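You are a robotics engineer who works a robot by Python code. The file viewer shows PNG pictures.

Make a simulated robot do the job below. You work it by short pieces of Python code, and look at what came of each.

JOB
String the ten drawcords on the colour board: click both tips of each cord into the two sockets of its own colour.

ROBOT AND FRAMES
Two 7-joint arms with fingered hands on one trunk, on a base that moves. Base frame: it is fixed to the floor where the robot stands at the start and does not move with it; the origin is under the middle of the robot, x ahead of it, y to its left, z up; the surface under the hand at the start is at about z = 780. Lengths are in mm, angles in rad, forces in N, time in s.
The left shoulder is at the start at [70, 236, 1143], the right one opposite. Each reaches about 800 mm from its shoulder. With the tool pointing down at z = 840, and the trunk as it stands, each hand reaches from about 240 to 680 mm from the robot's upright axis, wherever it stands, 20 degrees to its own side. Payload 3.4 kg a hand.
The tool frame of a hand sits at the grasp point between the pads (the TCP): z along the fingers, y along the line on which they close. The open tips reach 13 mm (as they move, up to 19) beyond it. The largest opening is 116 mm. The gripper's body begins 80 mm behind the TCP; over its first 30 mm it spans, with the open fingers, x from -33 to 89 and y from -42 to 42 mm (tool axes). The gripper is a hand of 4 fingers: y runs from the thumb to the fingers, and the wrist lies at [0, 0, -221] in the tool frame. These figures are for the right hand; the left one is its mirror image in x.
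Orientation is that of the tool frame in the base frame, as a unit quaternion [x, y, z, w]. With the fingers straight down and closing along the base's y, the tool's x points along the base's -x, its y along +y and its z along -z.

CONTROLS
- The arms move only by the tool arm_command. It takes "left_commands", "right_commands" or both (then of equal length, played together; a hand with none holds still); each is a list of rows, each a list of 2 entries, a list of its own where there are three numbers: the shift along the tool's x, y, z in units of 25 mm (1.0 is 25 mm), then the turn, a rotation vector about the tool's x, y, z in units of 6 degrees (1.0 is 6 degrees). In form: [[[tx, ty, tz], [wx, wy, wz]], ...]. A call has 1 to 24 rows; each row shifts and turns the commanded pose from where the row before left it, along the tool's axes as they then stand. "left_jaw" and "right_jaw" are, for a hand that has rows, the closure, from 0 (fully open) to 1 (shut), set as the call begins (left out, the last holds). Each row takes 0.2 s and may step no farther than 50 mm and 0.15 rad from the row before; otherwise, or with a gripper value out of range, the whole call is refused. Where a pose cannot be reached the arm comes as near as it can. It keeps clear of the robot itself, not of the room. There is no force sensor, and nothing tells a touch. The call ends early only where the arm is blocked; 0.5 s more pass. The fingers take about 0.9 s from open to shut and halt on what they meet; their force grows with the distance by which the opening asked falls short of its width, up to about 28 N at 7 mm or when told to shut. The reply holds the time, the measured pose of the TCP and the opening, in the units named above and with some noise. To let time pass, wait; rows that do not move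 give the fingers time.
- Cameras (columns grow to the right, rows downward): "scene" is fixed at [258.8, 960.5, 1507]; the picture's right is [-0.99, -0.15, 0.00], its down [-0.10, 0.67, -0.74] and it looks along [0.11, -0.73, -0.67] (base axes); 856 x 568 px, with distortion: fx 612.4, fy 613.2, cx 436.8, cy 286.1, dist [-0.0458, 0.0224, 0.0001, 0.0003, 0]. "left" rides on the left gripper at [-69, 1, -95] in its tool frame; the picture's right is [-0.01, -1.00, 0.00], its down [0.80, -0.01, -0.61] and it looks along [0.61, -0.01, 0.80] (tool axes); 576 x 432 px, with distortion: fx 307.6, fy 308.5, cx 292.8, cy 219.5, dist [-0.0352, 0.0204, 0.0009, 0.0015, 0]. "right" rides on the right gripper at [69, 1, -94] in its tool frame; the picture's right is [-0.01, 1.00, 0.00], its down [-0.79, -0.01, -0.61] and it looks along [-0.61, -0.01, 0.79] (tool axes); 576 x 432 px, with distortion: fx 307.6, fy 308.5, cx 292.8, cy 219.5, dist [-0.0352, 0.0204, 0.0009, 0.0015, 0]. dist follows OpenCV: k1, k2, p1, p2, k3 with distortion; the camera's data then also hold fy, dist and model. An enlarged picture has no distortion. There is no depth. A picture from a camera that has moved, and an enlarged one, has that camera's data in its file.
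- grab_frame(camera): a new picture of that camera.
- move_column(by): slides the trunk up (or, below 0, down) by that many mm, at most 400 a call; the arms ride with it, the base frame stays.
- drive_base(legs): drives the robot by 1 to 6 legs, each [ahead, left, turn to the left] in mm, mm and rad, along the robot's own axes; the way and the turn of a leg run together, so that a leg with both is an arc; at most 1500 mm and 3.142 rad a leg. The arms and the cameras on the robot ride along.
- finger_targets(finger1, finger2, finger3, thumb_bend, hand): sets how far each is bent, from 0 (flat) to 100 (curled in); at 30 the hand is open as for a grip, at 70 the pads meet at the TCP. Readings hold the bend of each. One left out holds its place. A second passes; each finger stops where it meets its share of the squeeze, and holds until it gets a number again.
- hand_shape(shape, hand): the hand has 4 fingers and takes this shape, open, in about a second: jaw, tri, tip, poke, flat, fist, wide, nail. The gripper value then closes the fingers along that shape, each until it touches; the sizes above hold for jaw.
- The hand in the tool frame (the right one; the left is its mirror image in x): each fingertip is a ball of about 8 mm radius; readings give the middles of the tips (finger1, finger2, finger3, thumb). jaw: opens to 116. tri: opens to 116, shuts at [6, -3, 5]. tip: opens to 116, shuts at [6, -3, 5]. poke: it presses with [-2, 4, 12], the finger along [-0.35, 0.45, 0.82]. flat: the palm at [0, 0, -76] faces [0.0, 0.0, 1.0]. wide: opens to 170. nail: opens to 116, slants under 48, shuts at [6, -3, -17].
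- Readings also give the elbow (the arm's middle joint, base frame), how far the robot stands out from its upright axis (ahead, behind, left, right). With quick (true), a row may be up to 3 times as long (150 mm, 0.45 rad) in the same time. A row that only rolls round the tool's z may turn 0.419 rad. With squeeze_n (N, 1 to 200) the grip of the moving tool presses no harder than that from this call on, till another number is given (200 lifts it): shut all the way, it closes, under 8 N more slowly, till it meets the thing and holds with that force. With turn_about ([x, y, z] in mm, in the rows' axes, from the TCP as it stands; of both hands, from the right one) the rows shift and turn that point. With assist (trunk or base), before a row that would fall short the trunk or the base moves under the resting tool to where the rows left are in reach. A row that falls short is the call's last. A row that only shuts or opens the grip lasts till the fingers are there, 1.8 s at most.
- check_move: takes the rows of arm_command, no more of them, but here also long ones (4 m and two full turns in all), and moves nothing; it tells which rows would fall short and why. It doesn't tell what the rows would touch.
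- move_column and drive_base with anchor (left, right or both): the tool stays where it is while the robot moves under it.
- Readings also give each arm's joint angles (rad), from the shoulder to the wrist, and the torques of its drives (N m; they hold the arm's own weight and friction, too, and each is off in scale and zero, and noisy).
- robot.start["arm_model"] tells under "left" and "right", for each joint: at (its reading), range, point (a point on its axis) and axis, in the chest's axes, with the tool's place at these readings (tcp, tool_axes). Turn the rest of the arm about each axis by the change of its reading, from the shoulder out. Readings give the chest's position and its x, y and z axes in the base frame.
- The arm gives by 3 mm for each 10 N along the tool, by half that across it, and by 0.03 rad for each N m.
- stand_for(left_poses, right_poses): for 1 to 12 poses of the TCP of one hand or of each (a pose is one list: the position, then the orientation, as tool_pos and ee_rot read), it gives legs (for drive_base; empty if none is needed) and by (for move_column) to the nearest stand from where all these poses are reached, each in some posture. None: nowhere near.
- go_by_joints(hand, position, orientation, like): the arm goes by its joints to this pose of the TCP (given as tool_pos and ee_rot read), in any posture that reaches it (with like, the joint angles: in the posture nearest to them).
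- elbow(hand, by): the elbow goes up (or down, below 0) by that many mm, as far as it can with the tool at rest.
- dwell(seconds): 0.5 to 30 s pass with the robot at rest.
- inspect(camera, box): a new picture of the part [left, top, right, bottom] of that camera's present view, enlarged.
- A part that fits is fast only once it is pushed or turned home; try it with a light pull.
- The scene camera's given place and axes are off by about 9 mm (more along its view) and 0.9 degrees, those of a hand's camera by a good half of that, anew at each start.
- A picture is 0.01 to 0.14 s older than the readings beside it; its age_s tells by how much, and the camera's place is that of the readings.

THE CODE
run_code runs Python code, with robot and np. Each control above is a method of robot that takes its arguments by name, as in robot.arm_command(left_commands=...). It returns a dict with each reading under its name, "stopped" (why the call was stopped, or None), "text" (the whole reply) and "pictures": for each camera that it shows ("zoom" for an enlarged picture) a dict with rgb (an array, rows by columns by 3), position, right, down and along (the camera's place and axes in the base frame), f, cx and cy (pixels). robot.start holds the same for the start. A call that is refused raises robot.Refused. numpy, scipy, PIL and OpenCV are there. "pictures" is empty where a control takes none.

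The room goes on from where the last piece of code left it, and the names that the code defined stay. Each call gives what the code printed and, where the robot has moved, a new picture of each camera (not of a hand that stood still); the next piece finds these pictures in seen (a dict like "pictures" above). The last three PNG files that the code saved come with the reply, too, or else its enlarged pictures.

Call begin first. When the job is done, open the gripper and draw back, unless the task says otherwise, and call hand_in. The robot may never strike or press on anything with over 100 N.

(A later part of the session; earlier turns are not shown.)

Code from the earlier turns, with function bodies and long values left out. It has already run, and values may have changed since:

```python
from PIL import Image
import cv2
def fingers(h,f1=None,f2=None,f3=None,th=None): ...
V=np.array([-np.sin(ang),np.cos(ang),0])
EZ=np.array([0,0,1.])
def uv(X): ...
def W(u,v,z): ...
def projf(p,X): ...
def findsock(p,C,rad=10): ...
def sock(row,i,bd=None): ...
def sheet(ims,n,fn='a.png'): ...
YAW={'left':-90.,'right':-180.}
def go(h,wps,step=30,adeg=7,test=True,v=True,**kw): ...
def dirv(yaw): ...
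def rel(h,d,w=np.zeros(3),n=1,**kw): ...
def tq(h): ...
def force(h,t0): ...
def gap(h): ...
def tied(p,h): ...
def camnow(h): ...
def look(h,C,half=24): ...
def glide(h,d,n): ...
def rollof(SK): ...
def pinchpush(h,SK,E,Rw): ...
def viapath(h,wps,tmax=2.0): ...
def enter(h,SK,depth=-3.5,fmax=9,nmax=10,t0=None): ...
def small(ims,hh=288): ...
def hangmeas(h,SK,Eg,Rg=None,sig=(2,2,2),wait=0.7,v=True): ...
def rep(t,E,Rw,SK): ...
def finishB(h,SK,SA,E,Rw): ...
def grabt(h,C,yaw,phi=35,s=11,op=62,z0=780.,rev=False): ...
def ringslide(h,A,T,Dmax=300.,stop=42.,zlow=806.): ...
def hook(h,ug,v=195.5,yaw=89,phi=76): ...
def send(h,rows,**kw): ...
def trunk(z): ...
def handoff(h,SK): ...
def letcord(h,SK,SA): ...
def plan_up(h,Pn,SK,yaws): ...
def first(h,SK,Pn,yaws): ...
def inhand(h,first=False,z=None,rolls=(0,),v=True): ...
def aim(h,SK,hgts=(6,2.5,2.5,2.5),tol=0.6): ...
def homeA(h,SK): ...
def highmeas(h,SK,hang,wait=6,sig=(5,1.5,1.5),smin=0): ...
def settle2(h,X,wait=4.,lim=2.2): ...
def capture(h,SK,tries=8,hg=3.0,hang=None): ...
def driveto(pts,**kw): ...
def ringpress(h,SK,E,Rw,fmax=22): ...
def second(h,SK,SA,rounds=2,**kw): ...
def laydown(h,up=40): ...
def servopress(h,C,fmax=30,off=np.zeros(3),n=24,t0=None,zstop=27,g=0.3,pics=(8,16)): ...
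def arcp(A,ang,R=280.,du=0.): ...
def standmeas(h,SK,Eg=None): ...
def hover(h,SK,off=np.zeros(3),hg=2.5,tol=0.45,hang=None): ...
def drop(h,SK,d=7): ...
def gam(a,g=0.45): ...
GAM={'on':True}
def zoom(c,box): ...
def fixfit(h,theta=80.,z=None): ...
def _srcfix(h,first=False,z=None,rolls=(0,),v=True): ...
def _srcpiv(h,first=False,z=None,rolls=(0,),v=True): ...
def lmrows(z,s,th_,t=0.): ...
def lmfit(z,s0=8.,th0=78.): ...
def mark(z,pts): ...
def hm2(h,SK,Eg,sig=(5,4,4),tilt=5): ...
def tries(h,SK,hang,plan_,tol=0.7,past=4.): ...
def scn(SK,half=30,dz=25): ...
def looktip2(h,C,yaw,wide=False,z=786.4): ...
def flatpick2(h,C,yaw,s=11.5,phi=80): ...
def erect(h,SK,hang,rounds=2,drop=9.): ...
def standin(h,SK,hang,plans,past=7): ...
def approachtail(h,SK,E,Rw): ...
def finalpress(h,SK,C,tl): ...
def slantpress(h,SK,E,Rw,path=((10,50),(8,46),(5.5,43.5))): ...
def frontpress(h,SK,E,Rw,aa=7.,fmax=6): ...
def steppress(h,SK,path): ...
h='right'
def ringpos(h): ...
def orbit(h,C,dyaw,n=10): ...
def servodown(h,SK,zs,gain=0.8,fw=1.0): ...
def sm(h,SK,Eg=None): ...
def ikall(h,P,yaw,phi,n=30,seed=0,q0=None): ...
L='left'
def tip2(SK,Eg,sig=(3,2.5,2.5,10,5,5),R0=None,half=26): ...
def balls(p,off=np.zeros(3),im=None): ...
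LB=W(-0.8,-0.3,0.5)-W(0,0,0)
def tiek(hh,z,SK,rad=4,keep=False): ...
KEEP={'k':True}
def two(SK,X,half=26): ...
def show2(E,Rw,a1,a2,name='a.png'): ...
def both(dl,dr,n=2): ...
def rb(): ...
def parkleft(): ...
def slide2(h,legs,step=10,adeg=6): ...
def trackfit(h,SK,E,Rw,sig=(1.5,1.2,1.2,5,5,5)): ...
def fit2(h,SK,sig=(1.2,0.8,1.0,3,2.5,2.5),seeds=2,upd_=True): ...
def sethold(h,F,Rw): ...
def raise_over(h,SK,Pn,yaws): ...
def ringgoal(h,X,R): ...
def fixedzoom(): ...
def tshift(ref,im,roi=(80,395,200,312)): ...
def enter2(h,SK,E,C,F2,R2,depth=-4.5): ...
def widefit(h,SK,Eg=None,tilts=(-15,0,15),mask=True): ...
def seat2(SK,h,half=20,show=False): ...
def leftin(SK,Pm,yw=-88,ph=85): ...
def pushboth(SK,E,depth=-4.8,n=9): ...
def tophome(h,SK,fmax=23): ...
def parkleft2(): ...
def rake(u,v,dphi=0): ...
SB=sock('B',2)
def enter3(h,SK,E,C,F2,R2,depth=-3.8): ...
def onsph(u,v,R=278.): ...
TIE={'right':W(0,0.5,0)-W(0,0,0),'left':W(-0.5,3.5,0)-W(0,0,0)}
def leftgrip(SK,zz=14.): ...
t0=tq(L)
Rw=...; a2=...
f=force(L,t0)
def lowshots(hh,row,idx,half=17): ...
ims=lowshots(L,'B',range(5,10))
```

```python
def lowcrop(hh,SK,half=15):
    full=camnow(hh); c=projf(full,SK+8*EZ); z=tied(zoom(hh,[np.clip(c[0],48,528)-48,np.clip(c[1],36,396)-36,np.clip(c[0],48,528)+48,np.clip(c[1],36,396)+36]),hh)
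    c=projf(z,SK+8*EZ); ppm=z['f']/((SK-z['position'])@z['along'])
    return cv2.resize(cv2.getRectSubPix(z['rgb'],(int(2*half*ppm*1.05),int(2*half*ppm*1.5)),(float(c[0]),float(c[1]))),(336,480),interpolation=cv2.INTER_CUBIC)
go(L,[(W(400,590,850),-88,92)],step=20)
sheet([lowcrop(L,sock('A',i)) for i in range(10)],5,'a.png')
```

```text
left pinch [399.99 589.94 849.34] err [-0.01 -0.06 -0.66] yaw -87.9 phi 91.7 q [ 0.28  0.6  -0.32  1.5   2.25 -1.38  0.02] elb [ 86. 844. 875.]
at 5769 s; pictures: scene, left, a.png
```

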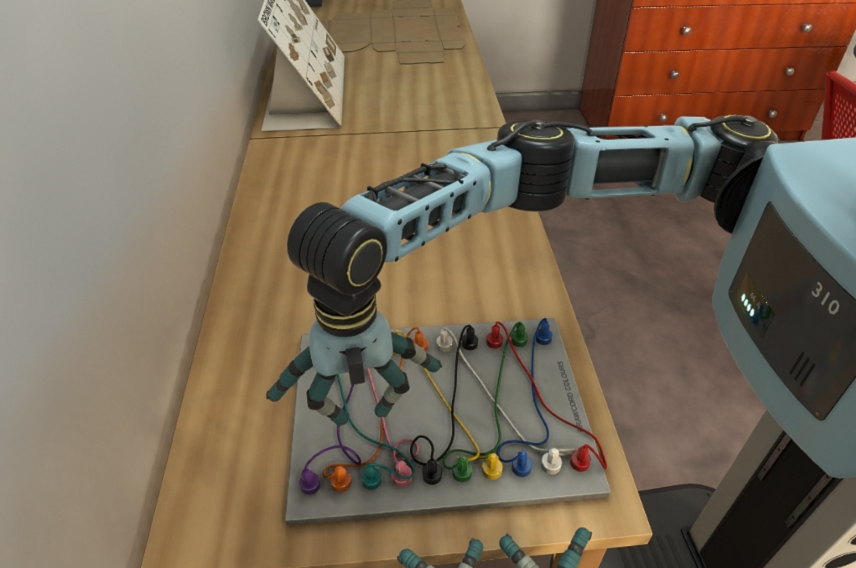

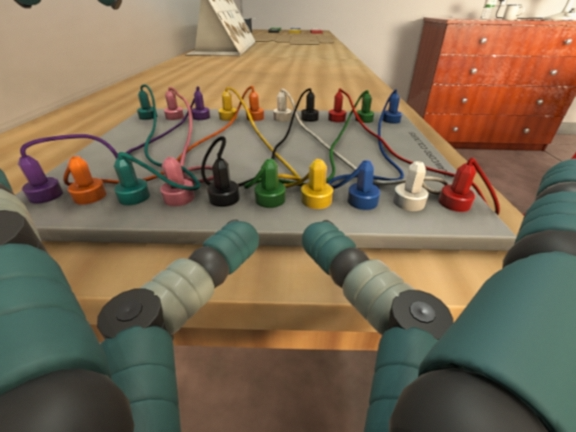

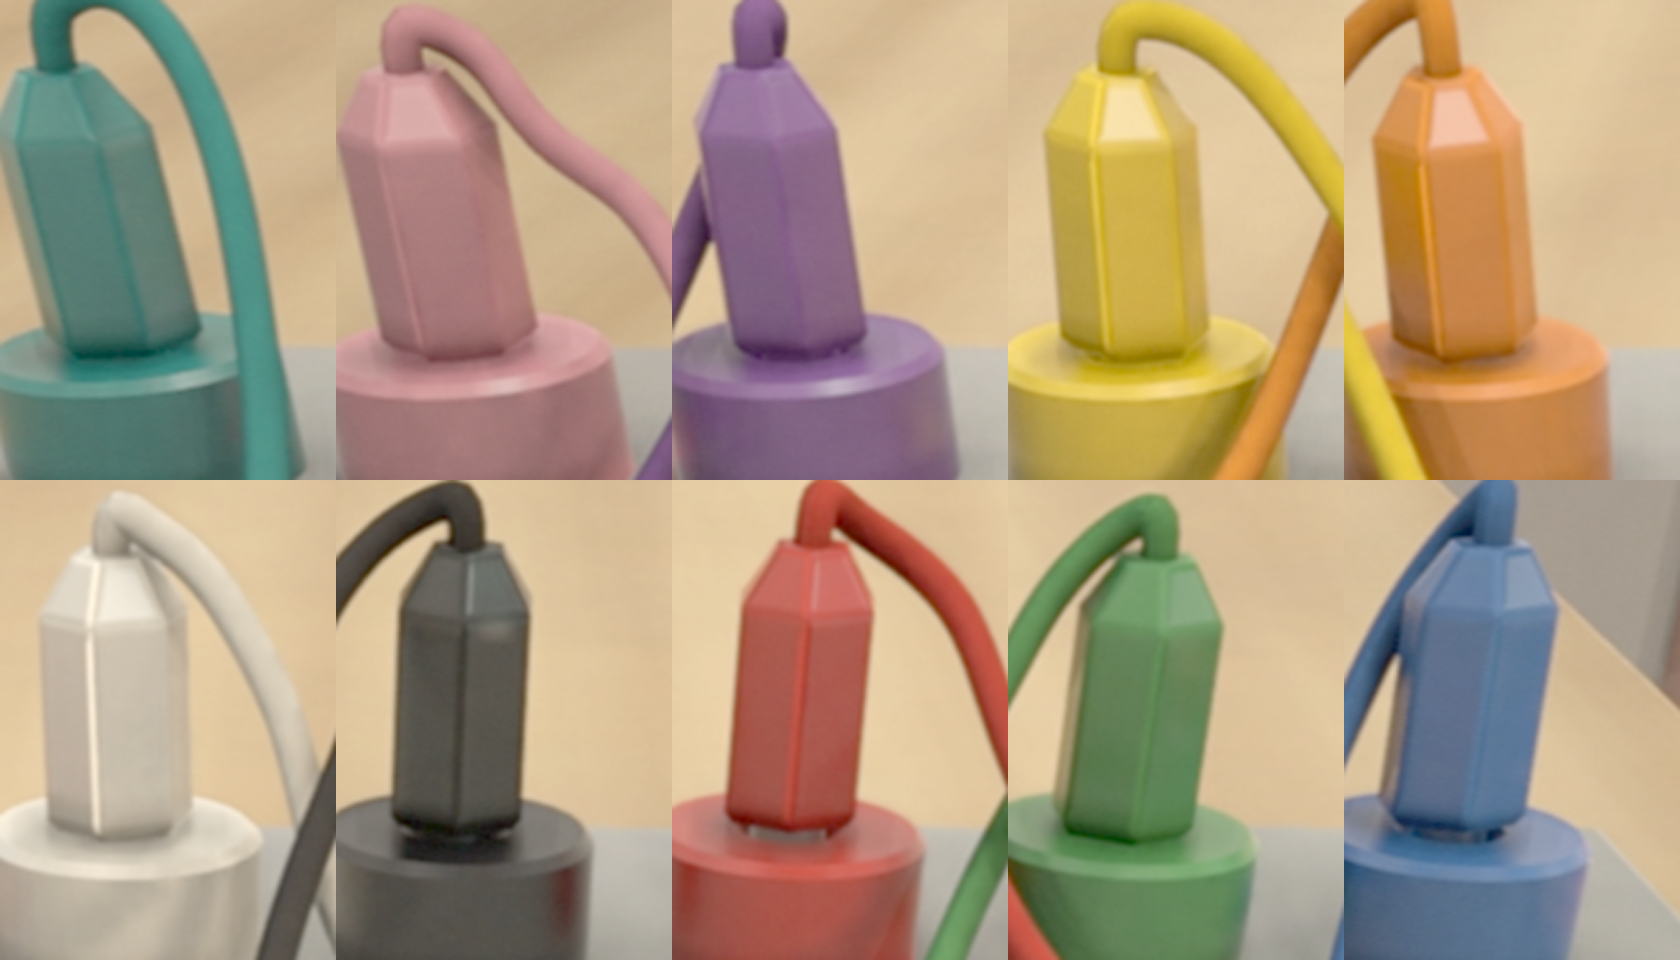

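```python
NT={'left':W(-0.3,3.0,0)-W(0,0,0),'right':W(0.3,-1.0,0)-W(0,0,0)}; PB={'left':LB,'right':np.zeros(3)}
def pulltest(hh,SK,zz=13.5,fpull=4.5,fpush=6.5):
    a=dirv(YAW[hh]); pos=lambda: ringpos(hh)+PB[hh]
    fingers(hh,f2=64,f3=64); glide(hh,SK-50*a+(zz+8)*EZ-pos(),10)
    z=look(hh,SK+8*EZ,26); C,sc=findsock(z,SK+NT[hh],3.0); off=0.6*(C-SK-NT[hh]); i0=look(hh,SK+10*EZ,20)['rgb']
    glide(hh,SK+off-14*a+zz*EZ-pos(),6); glide(hh,SK+off+zz*EZ-pos(),5)
    fingers(hh,f2=72,f3=72); fingers(hh,f2=74,f3=74); g=gap(hh); t0=tq(hh); log=[]
    def run(sg,lim,n):
        for k in range(n):
            rel(hh,sg*1.2*EZ); f=force(hh,t0); log.append((pos()[2]-SK[2],f[2]))
            if sg*f[2]>lim or gap(hh)<21 or log[-1][0]<9.5 or log[-1][0]>zz+5: break
    ip=i0
    if g>21:
        run(-1,fpush,6); n1=len(log); run(1,fpull,9); ip=look(hh,SK+10*EZ,20)['rgb']; n2=len(log); run(-1,3.5,7)
        rel(hh,(-log[-1][1]/3.3)*EZ)
        print(' gap %.1f push'%g,'%.1f/%.1f'%log[n1-1],'pull',' '.join('%.1f/%.1f'%l for l in log[n1:n2]),'end %.1f/%.1f'%log[-1])
    else: print(' missed',g)
    fingers(hh,f2=64,f3=64); glide(hh,-50*a+8*EZ,8)
    return [i0,ip,look(hh,SK+10*EZ,20)['rgb']]
def showp(rows,name='a.png'): 
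    Image.fromarray(np.hstack([np.vstack([cv2.resize(i[:,108:468],(240,288)) for i in r]) for r in rows])).save(name)
go(L,[(sock('B',4)-55*dirv(-88)+25*EZ,-88,83)],step=20,v=False)
rows=[pulltest(L,sock('B',i)) for i in (4,5)]; showp(rows)
```

```text
gap 23.1 push 12.5/-6.7 pull 12.5/-5.9 12.8/-3.2 13.1/-0.9 13.4/1.8 13.7/7.4 end 13.4/-5.4
 gap 24.1 push 13.3/-7.0 pull 13.2/-4.5 13.4/-2.4 13.8/0.2 13.3/3.4 15.8/6.5 end 14.4/-3.6
at 5803 s; pictures: scene, left, a.png
```

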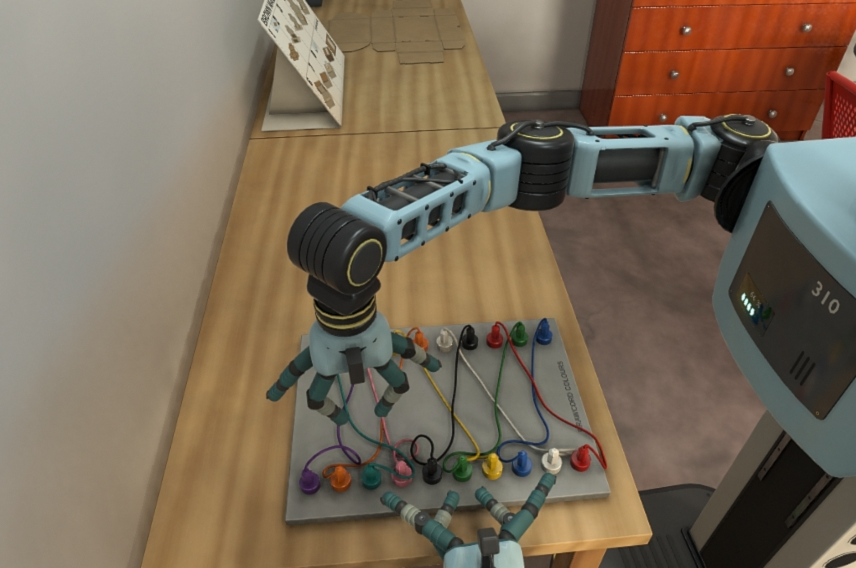

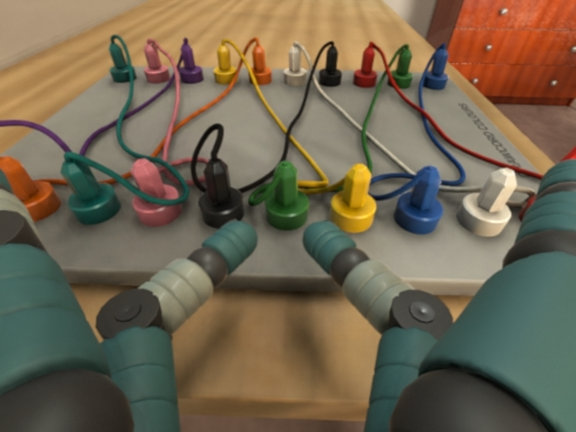

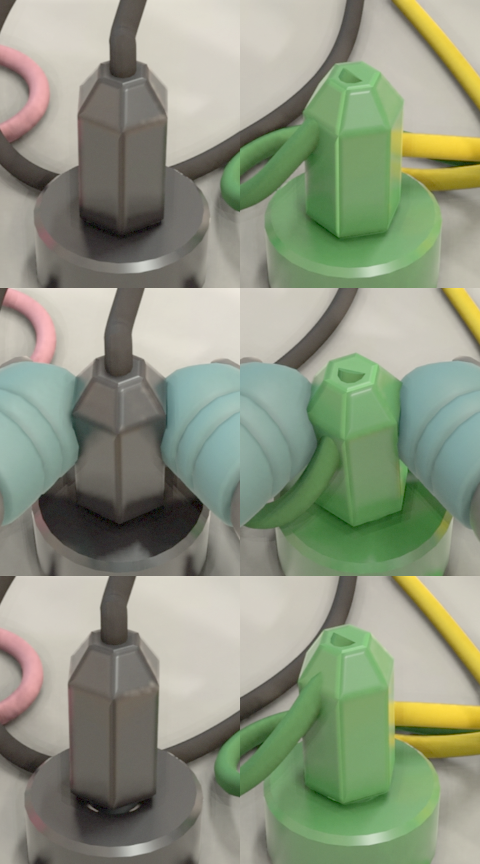

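```python
go(h,[(W(455,455,930),272,0)],v=False)
go(L,[(sock('B',4)-70*dirv(-88)+25*EZ,-88,85)],step=20,v=False)
KEEP['k']=False; TIE={'right':W(0,1.5,0)-W(0,0,0),'left':W(-0.3,3.0,0)-W(0,0,0)}
for i in (4,5):
    SK=sock('B',i); E,Rw,sc,a1,a2=tip2(SK,SK-9.7*EZ,sig=(1.0,0.5,0.5,10,3,3),half=18)
    if i==4: show2(E,Rw,a1,a2)
```

```text
pin [  0.6  -2.9 -10.5] axis [0.02 0.  ] sc 4.66 ties [0.31 4.  ] [-1.09  4.67]
  pin [ 0.3  1.4 -9. ] axis [-0.04  0.07] sc 3.87 ties [1.86 1.01] [-1.2   6.59]
at 5806 s; pictures: scene, right, left, a.png
```

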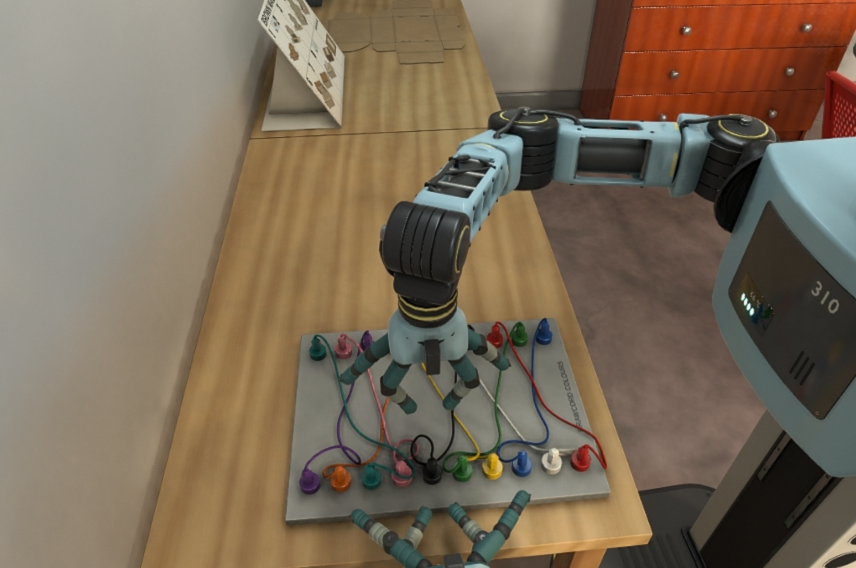

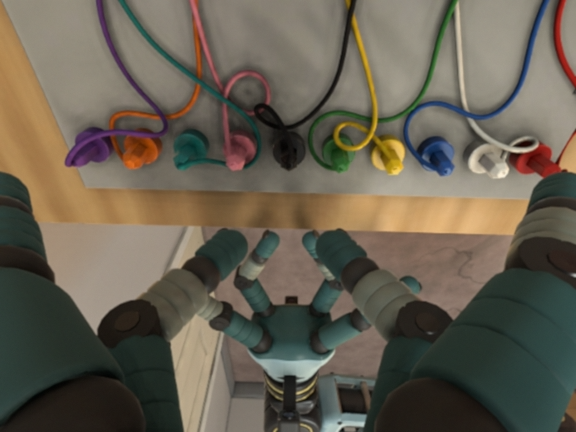

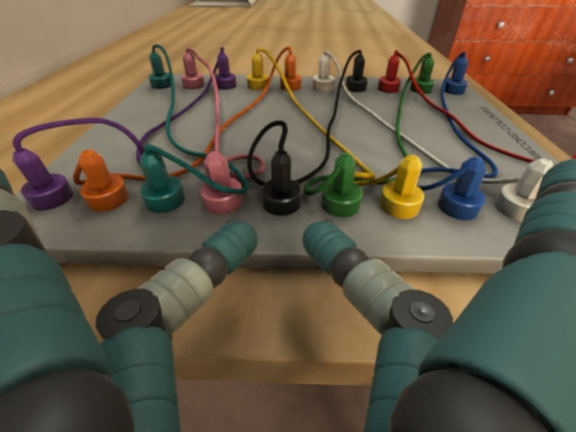

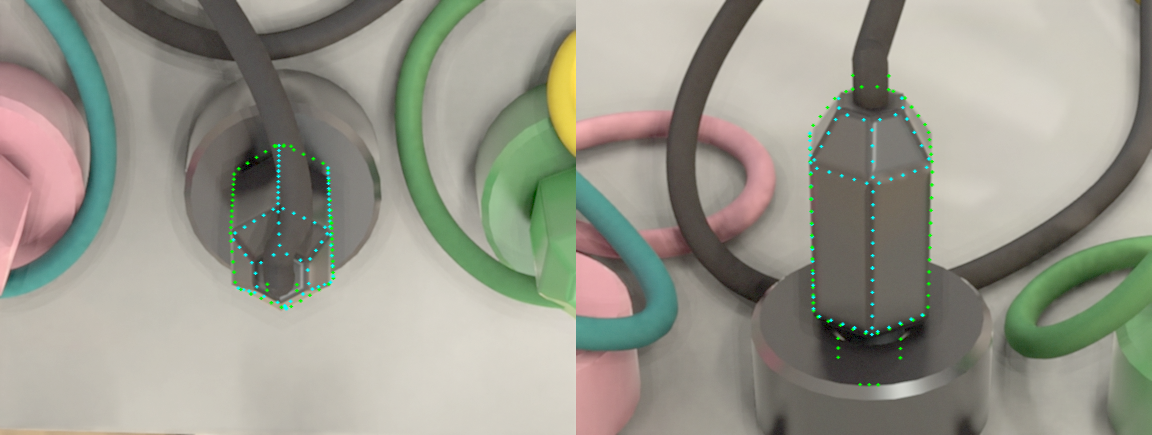

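```python
go(L,[(W(440,570,835),-88,88),(W(440,625,790),-88,98)],step=20,v=False)
sheet([lowcrop(L,sock('B',i)) for i in (2,3,4,5,6)],5,'a.png')
```

```text
at 5808 s; pictures: scene, left, a.png
```

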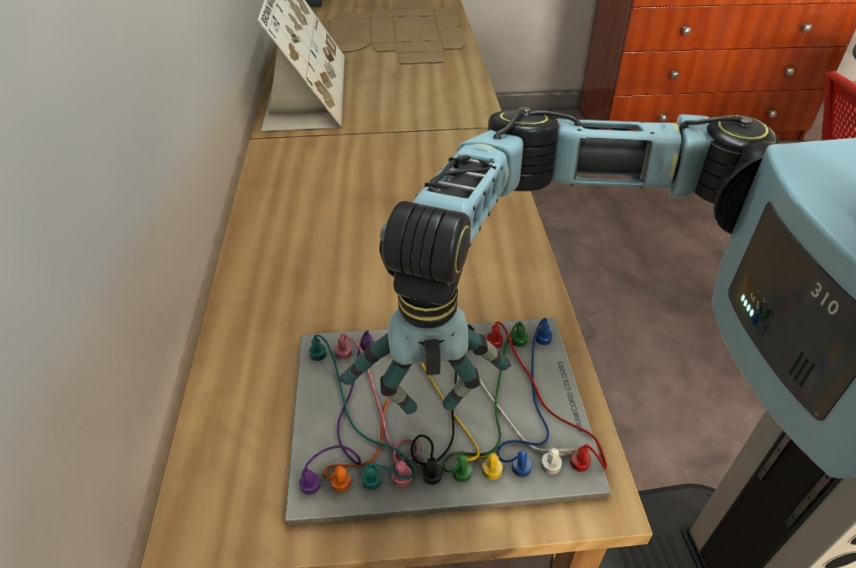

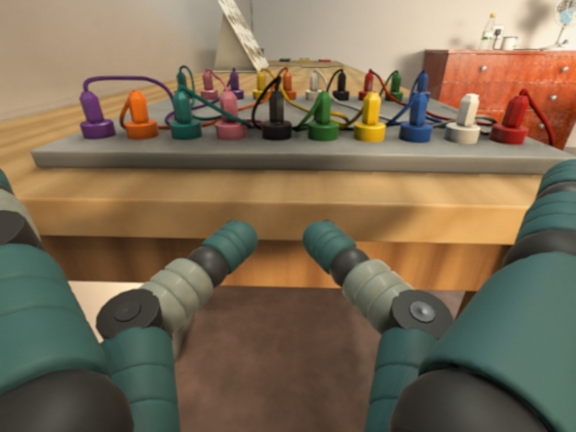

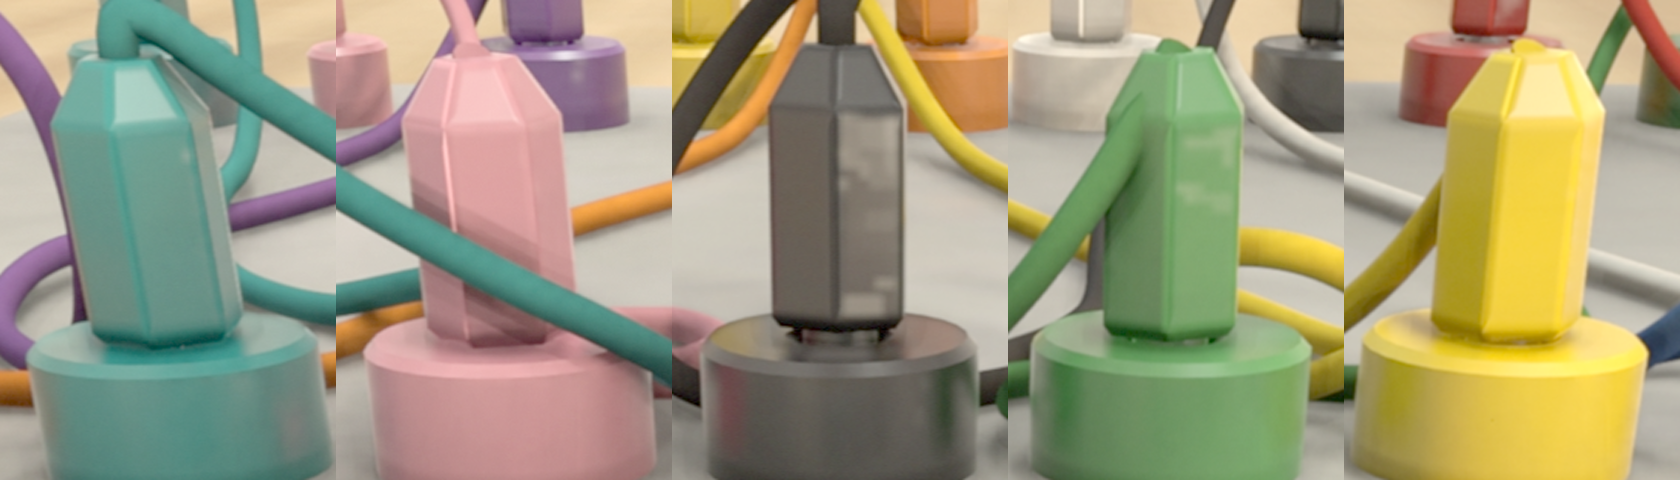

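```python
SK=sock('B',4); go(L,[(W(445,570,835),-88,88),(SK-55*dirv(-88)+25*EZ,-88,83)],step=20,v=False)
a=dirv(YAW[L]); pos=lambda: ringpos(L)+LB
glide(L,SK-14*a+13*EZ-pos(),8); glide(L,SK+13*EZ+0.8*a-pos(),5)
fingers(L,f2=72,f3=72); fingers(L,f2=74,f3=74); print(gap(L),uv(pos()-SK)); t0=tq(L)
BOXL=[236,205,332,301]
def lz(): return zoom(L,[222,205,342,295])['rgb']
ims=[lz()]
for k in range(10):
    glide(L,1.0*EZ,2); f=force(L,t0); print(uv(pos()-SK).round(1),f.round(1),'gap %.1f'%gap(L)); ims.append(lz())
    if f[2]>8 or (pos()-SK)[2]>17.5: break
sheet([i[:,120:456] for i in [ims[0]]+ims[-4:]],5,'a.png')
```

```text
23.0 [ 0.86 -2.93 13.59]
[ 0.7 -3.  13.9] [-1.4  0.9  3.2] gap 23.0
[ 0.7 -2.4 12.8] [-1.3  1.2  5.1] gap 23.0
[ 0.7 -2.3 14.1] [-0.1  1.1  7.2] gap 23.0
[-0.1 -1.6 16. ] [-0.2  1.   7.8] gap 23.0
[ 2.4 -2.  19.2] [0.9 0.4 2.8] gap 23.0
at 5818 s; pictures: scene, left, a.png
```

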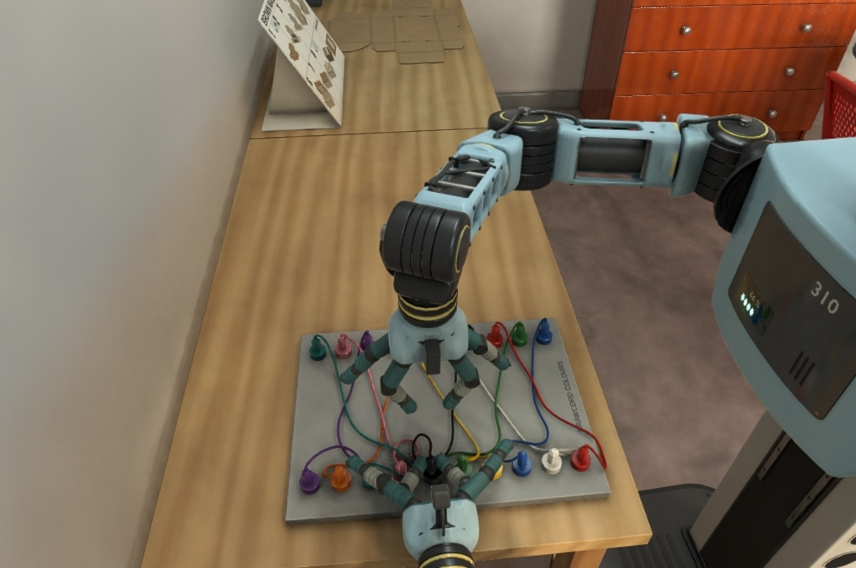

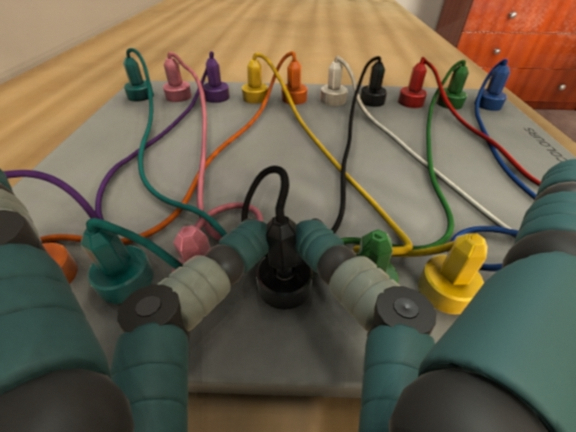

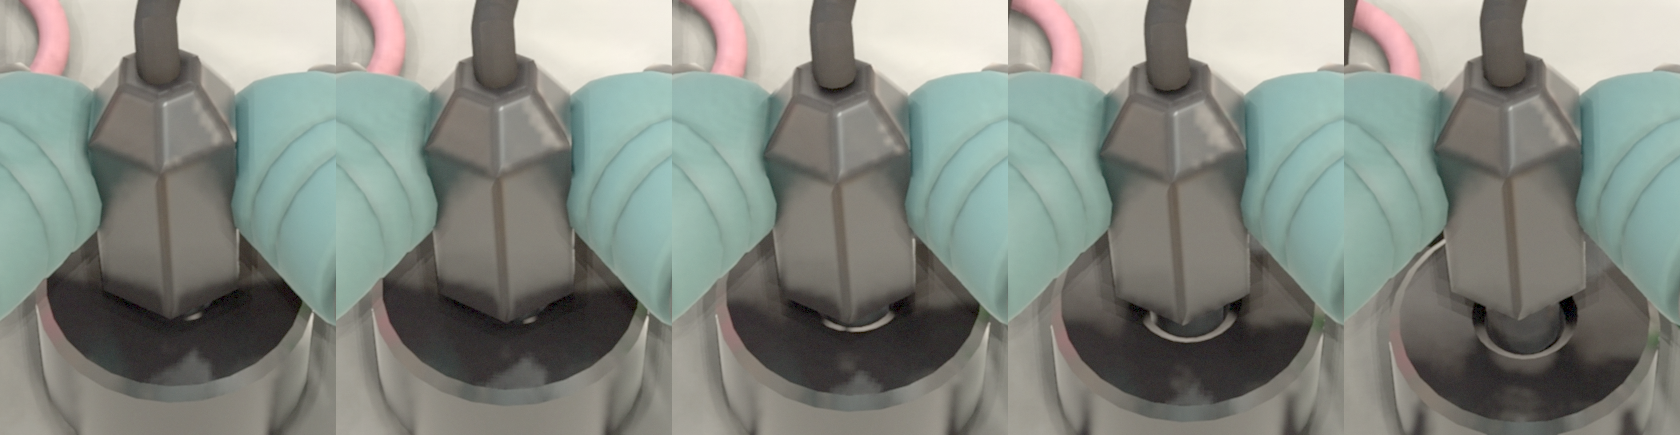

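```python
ims=[]
for k in range(14):
    e=(SK-pos())*np.array([1,1,0]); e=e-1.0*a*0+W(0,-0.8,0)-W(0,0,0)
    glide(L,-1.1*EZ+np.clip(0.35*e,-0.5,0.5),2); f=force(L,t0); print(uv(pos()-SK).round(1),f.round(1),'gap %.1f'%gap(L)); ims.append(lz())
    if -f[2]>10.5 or (pos()-SK)[2]<10.3: break
sheet([i[:,120:456] for i in ims[-5:]],5,'a.png')
```

```text
[ 2.3 -1.9 18.7] [ 0.   0.8 -2.4] gap 23.0
[ 1.  -2.2 16.5] [-0.1  0.8 -3.5] gap 23.0
[ 1.  -1.4 15.7] [-2.5  3.  -5.2] gap 23.0
[ 1.2 -1.2 15.3] [-0.5  1.2 -5.8] gap 23.0
[-1.3  0.  14.6] [-0.8  1.4 -7.5] gap 23.0
[ 0.5 -1.7 13.5] [-1.   1.  -6.1] gap 23.0
[-0.3 -1.2 12.7] [-1.1  1.4 -5.4] gap 23.0
[-0.4 -1.9 11.3] [-0.7  1.4 -5.7] gap 23.0
[-0.2 -1.8 10.8] [ 0.4  1.  -7.1] gap 23.0
[ 0.2 -1.8  9.6] [-0.6  1.4 -8.9] gap 23.0
at 5825 s; pictures: scene, left, a.png
```

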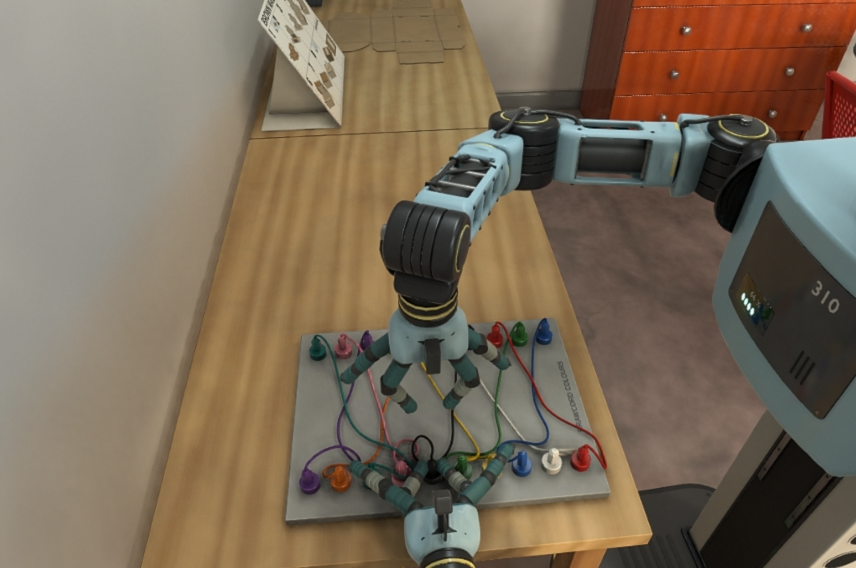

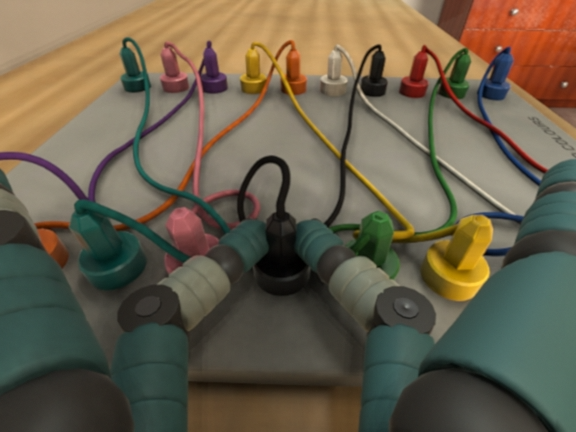

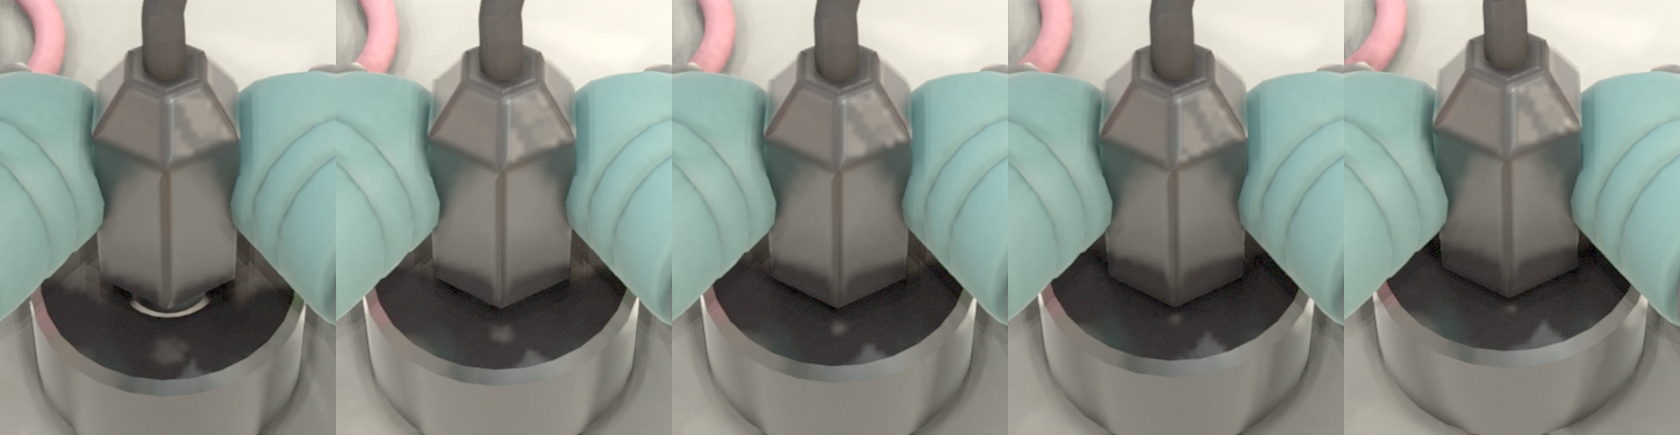

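```python
ims=[]
for k in range(14):
    glide(L,0.9*EZ,2); f=force(L,t0); print(uv(pos()-SK).round(1),f.round(1),'gap %.1f'%gap(L)); ims.append(lz())
    if f[2]>10 or (pos()-SK)[2]>13.3: break
sheet([i[:,120:456] for i in ims[-5:]],5,'a.png')
```

```text
[ 0.2 -1.7  9.4] [-1.4  2.7 -8.2] gap 23.0
[ 0.4 -1.6  9.7] [-1.4  4.4 -5.8] gap 23.0
[ 0.3 -1.7  9.8] [-1.1  2.6 -5. ] gap 23.0
[ 0.4 -1.5 10.1] [-1.6  4.9 -2.8] gap 23.0
[-0.  -0.6 10.3] [-3.1  5.  -0.6] gap 22.4
[-0.2 -0.4 10.4] [-1.3  3.2 -0.4] gap 22.4
[-0.1 -0.4 10.6] [-2.   4.9  2.3] gap 22.4
[ 0.8 -0.3 11.7] [-1.6  4.6  3.7] gap 22.4
[-0.5  1.8 11.2] [-1.2  4.3  7.4] gap 22.4
[-0.1 -0.8 13.9] [-2.5  3.6  6.9] gap 22.4
at 5831 s; pictures: scene, left, a.png
```

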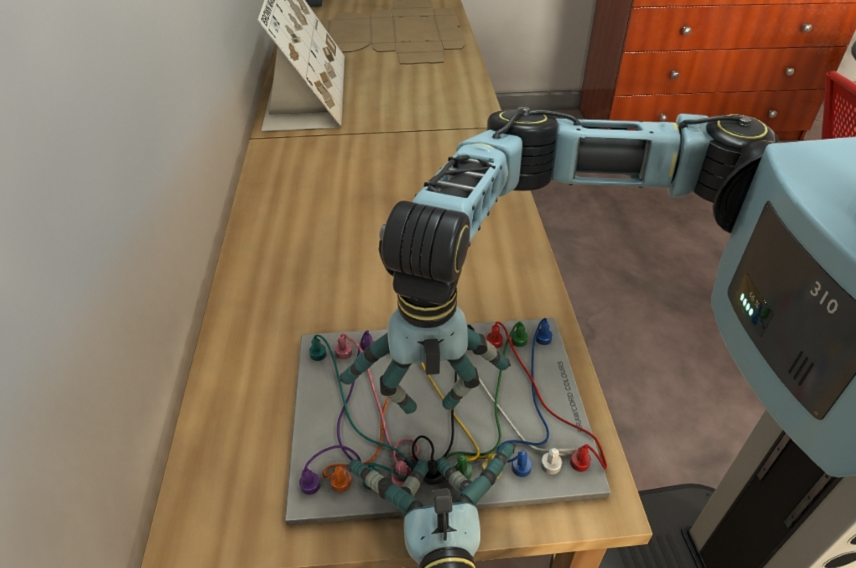

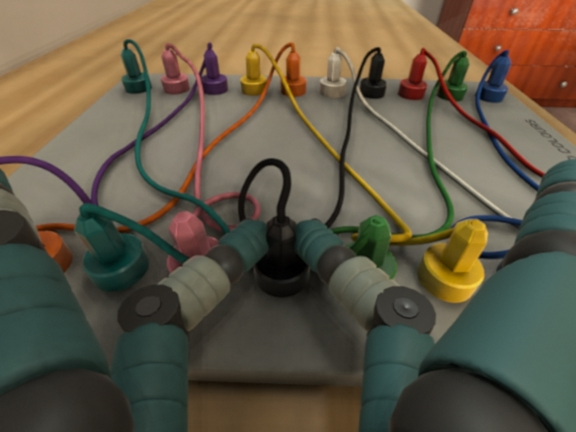

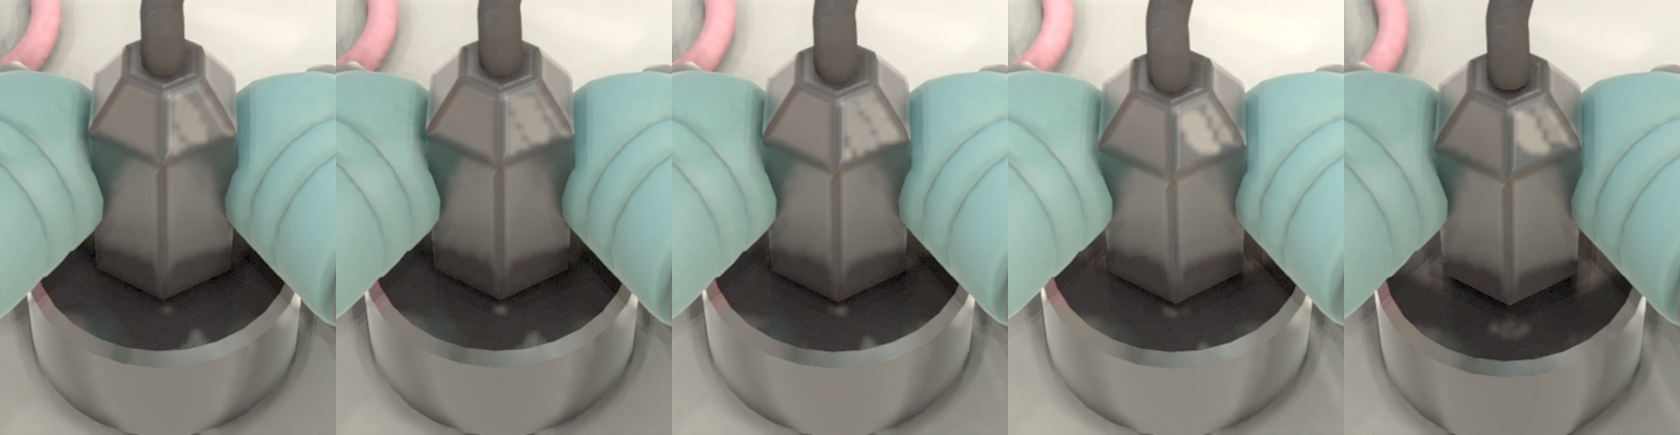

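```python
ims=[lz()]
for k in range(4):
    glide(L,0.9*EZ-0.3*V,2); f=force(L,t0); print(uv(pos()-SK).round(1),f.round(1),'gap %.1f'%gap(L)); ims.append(lz())
    if f[2]>12 or f[2]<4.5: break
sheet([i[:,120:456] for i in ims[-5:]],5,'a.png')
```

```text
[ 0.3  0.7 14.6] [-1.5  3.6  7.5] gap 22.4
[ 0.5  0.2 16.3] [-0.7  2.7  3.6] gap 22.4
at 5832 s; pictures: scene, left, a.png
```

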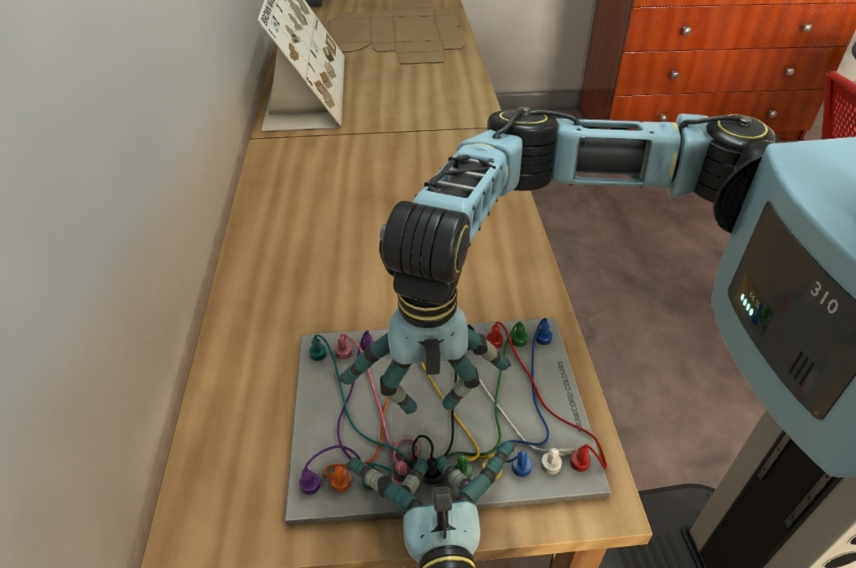

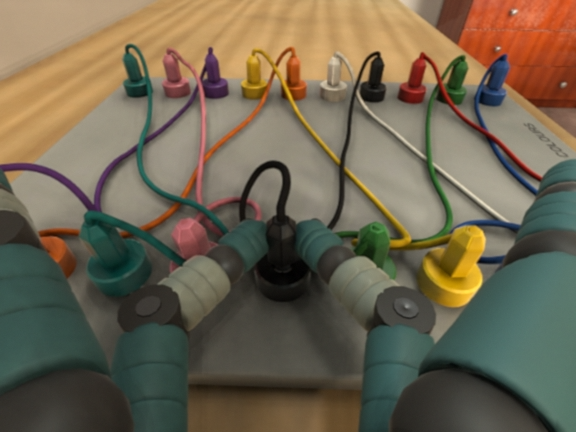

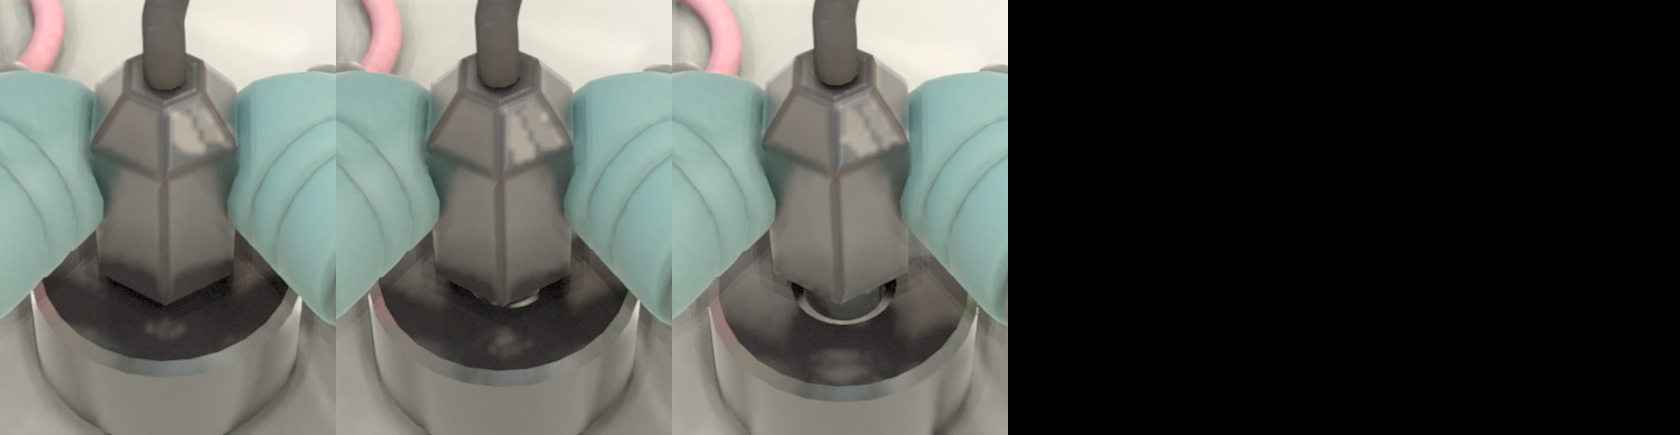

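```python
import inspect as _i
print(SK, pos(), gap(L))
```

```text
[323.89 565.11 805.99] [324.28 565.44 822.27] 22.4
at 5832 s; pictures: none, as the robot has not moved
```

```python
print(force(L,t0), pos()-SK)
ims=[lz()]
for k in range(10):
    rel(L,-1.1*EZ); f=force(L,t0); z=pos()[2]-SK[2]; print(k,(pos()-SK).round(1),f.round(1),gap(L))
    if k%2==1: ims.append(lz())
    if -f[2]>9.5 or z<9.3 or gap(L)<21: break
ims.append(lz())
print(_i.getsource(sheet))
sheet(ims)
```

```text
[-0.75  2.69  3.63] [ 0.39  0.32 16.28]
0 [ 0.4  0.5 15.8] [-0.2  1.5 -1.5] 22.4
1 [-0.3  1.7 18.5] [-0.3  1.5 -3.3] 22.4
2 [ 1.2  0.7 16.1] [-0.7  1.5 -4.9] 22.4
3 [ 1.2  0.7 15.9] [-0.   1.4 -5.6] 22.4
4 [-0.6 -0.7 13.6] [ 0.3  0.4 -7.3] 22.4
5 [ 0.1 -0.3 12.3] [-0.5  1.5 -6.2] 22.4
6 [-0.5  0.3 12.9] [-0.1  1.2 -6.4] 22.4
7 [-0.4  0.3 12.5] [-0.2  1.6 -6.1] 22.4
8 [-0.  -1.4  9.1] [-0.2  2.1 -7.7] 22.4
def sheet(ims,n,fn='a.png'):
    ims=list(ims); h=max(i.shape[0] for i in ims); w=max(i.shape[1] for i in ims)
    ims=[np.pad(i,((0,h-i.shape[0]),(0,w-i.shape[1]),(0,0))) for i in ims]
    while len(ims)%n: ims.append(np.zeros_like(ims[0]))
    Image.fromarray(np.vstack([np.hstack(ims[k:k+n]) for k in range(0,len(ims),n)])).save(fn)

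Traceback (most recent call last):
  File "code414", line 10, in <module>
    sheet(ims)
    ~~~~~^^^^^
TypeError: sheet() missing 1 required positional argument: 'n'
at 5836 s; pictures: scene, left, 8155_zoom.png, 8158_zoom.png, 8160_zoom.png
```

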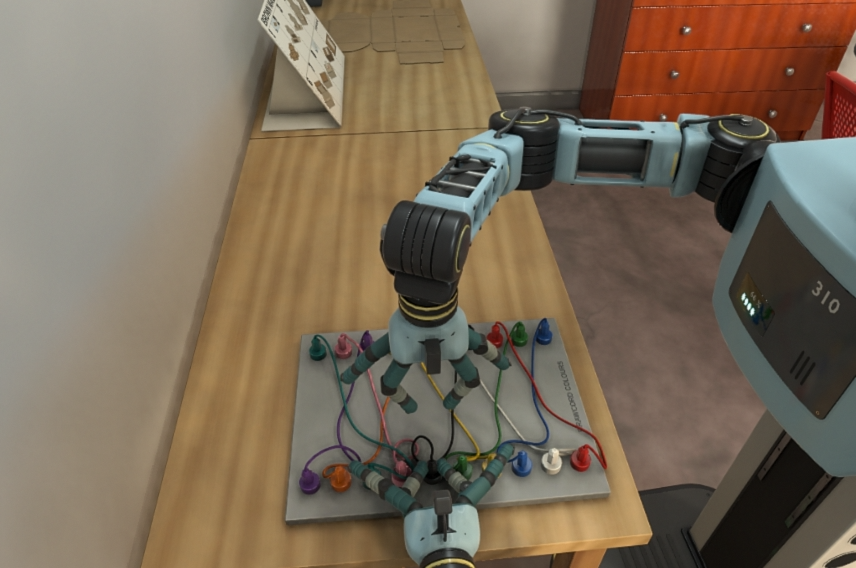

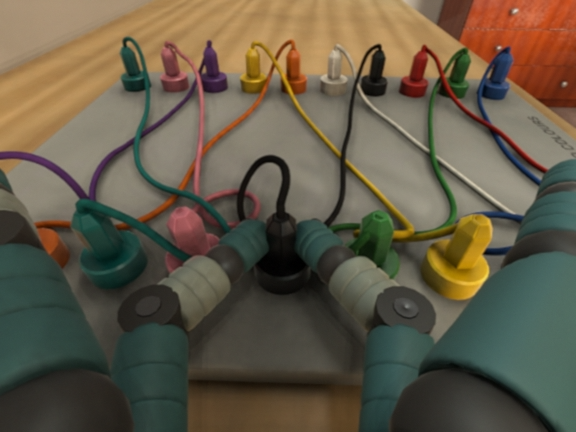

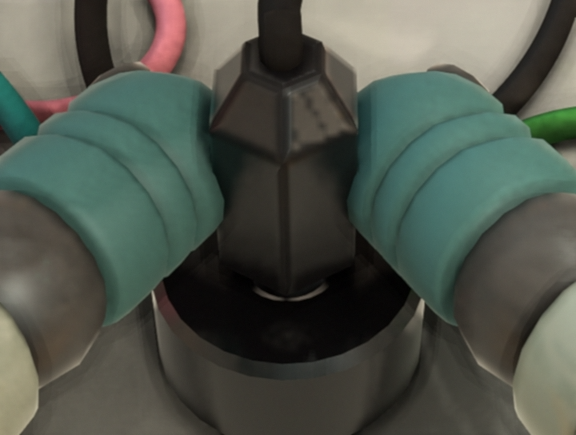

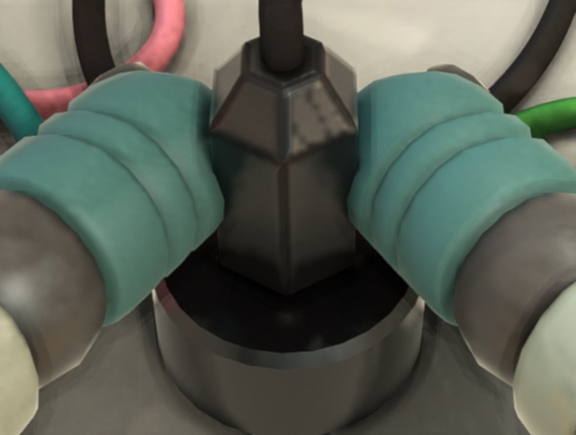

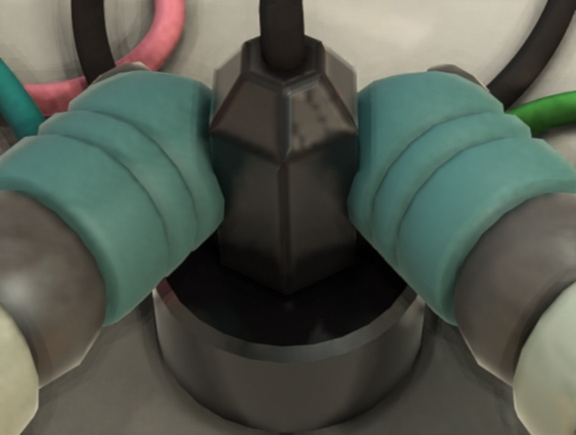

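```python
ims=[lz()]
for k in range(4):
    rel(L,-0.9*EZ); f=force(L,t0); z=pos()[2]-SK[2]; print(k,(pos()-SK).round(1),f.round(1),gap(L))
    ims.append(lz())
    if -f[2]>10 or gap(L)<21: break
sheet(ims,3)
```

```text
0 [-0.1 -1.3  8.8] [-0.3  3.1 -8.8] 22.4
1 [-0.8 -0.8  7.9] [ 0.2  1.7 -9.5] 22.4
2 [-0.6 -0.8  7. ] [-0.6  1.2 -9.8] 22.4
3 [-0.6 -0.8  6.8] [-0.7  2.3 -9.4] 22.4
at 5838 s; pictures: scene, a.png
```

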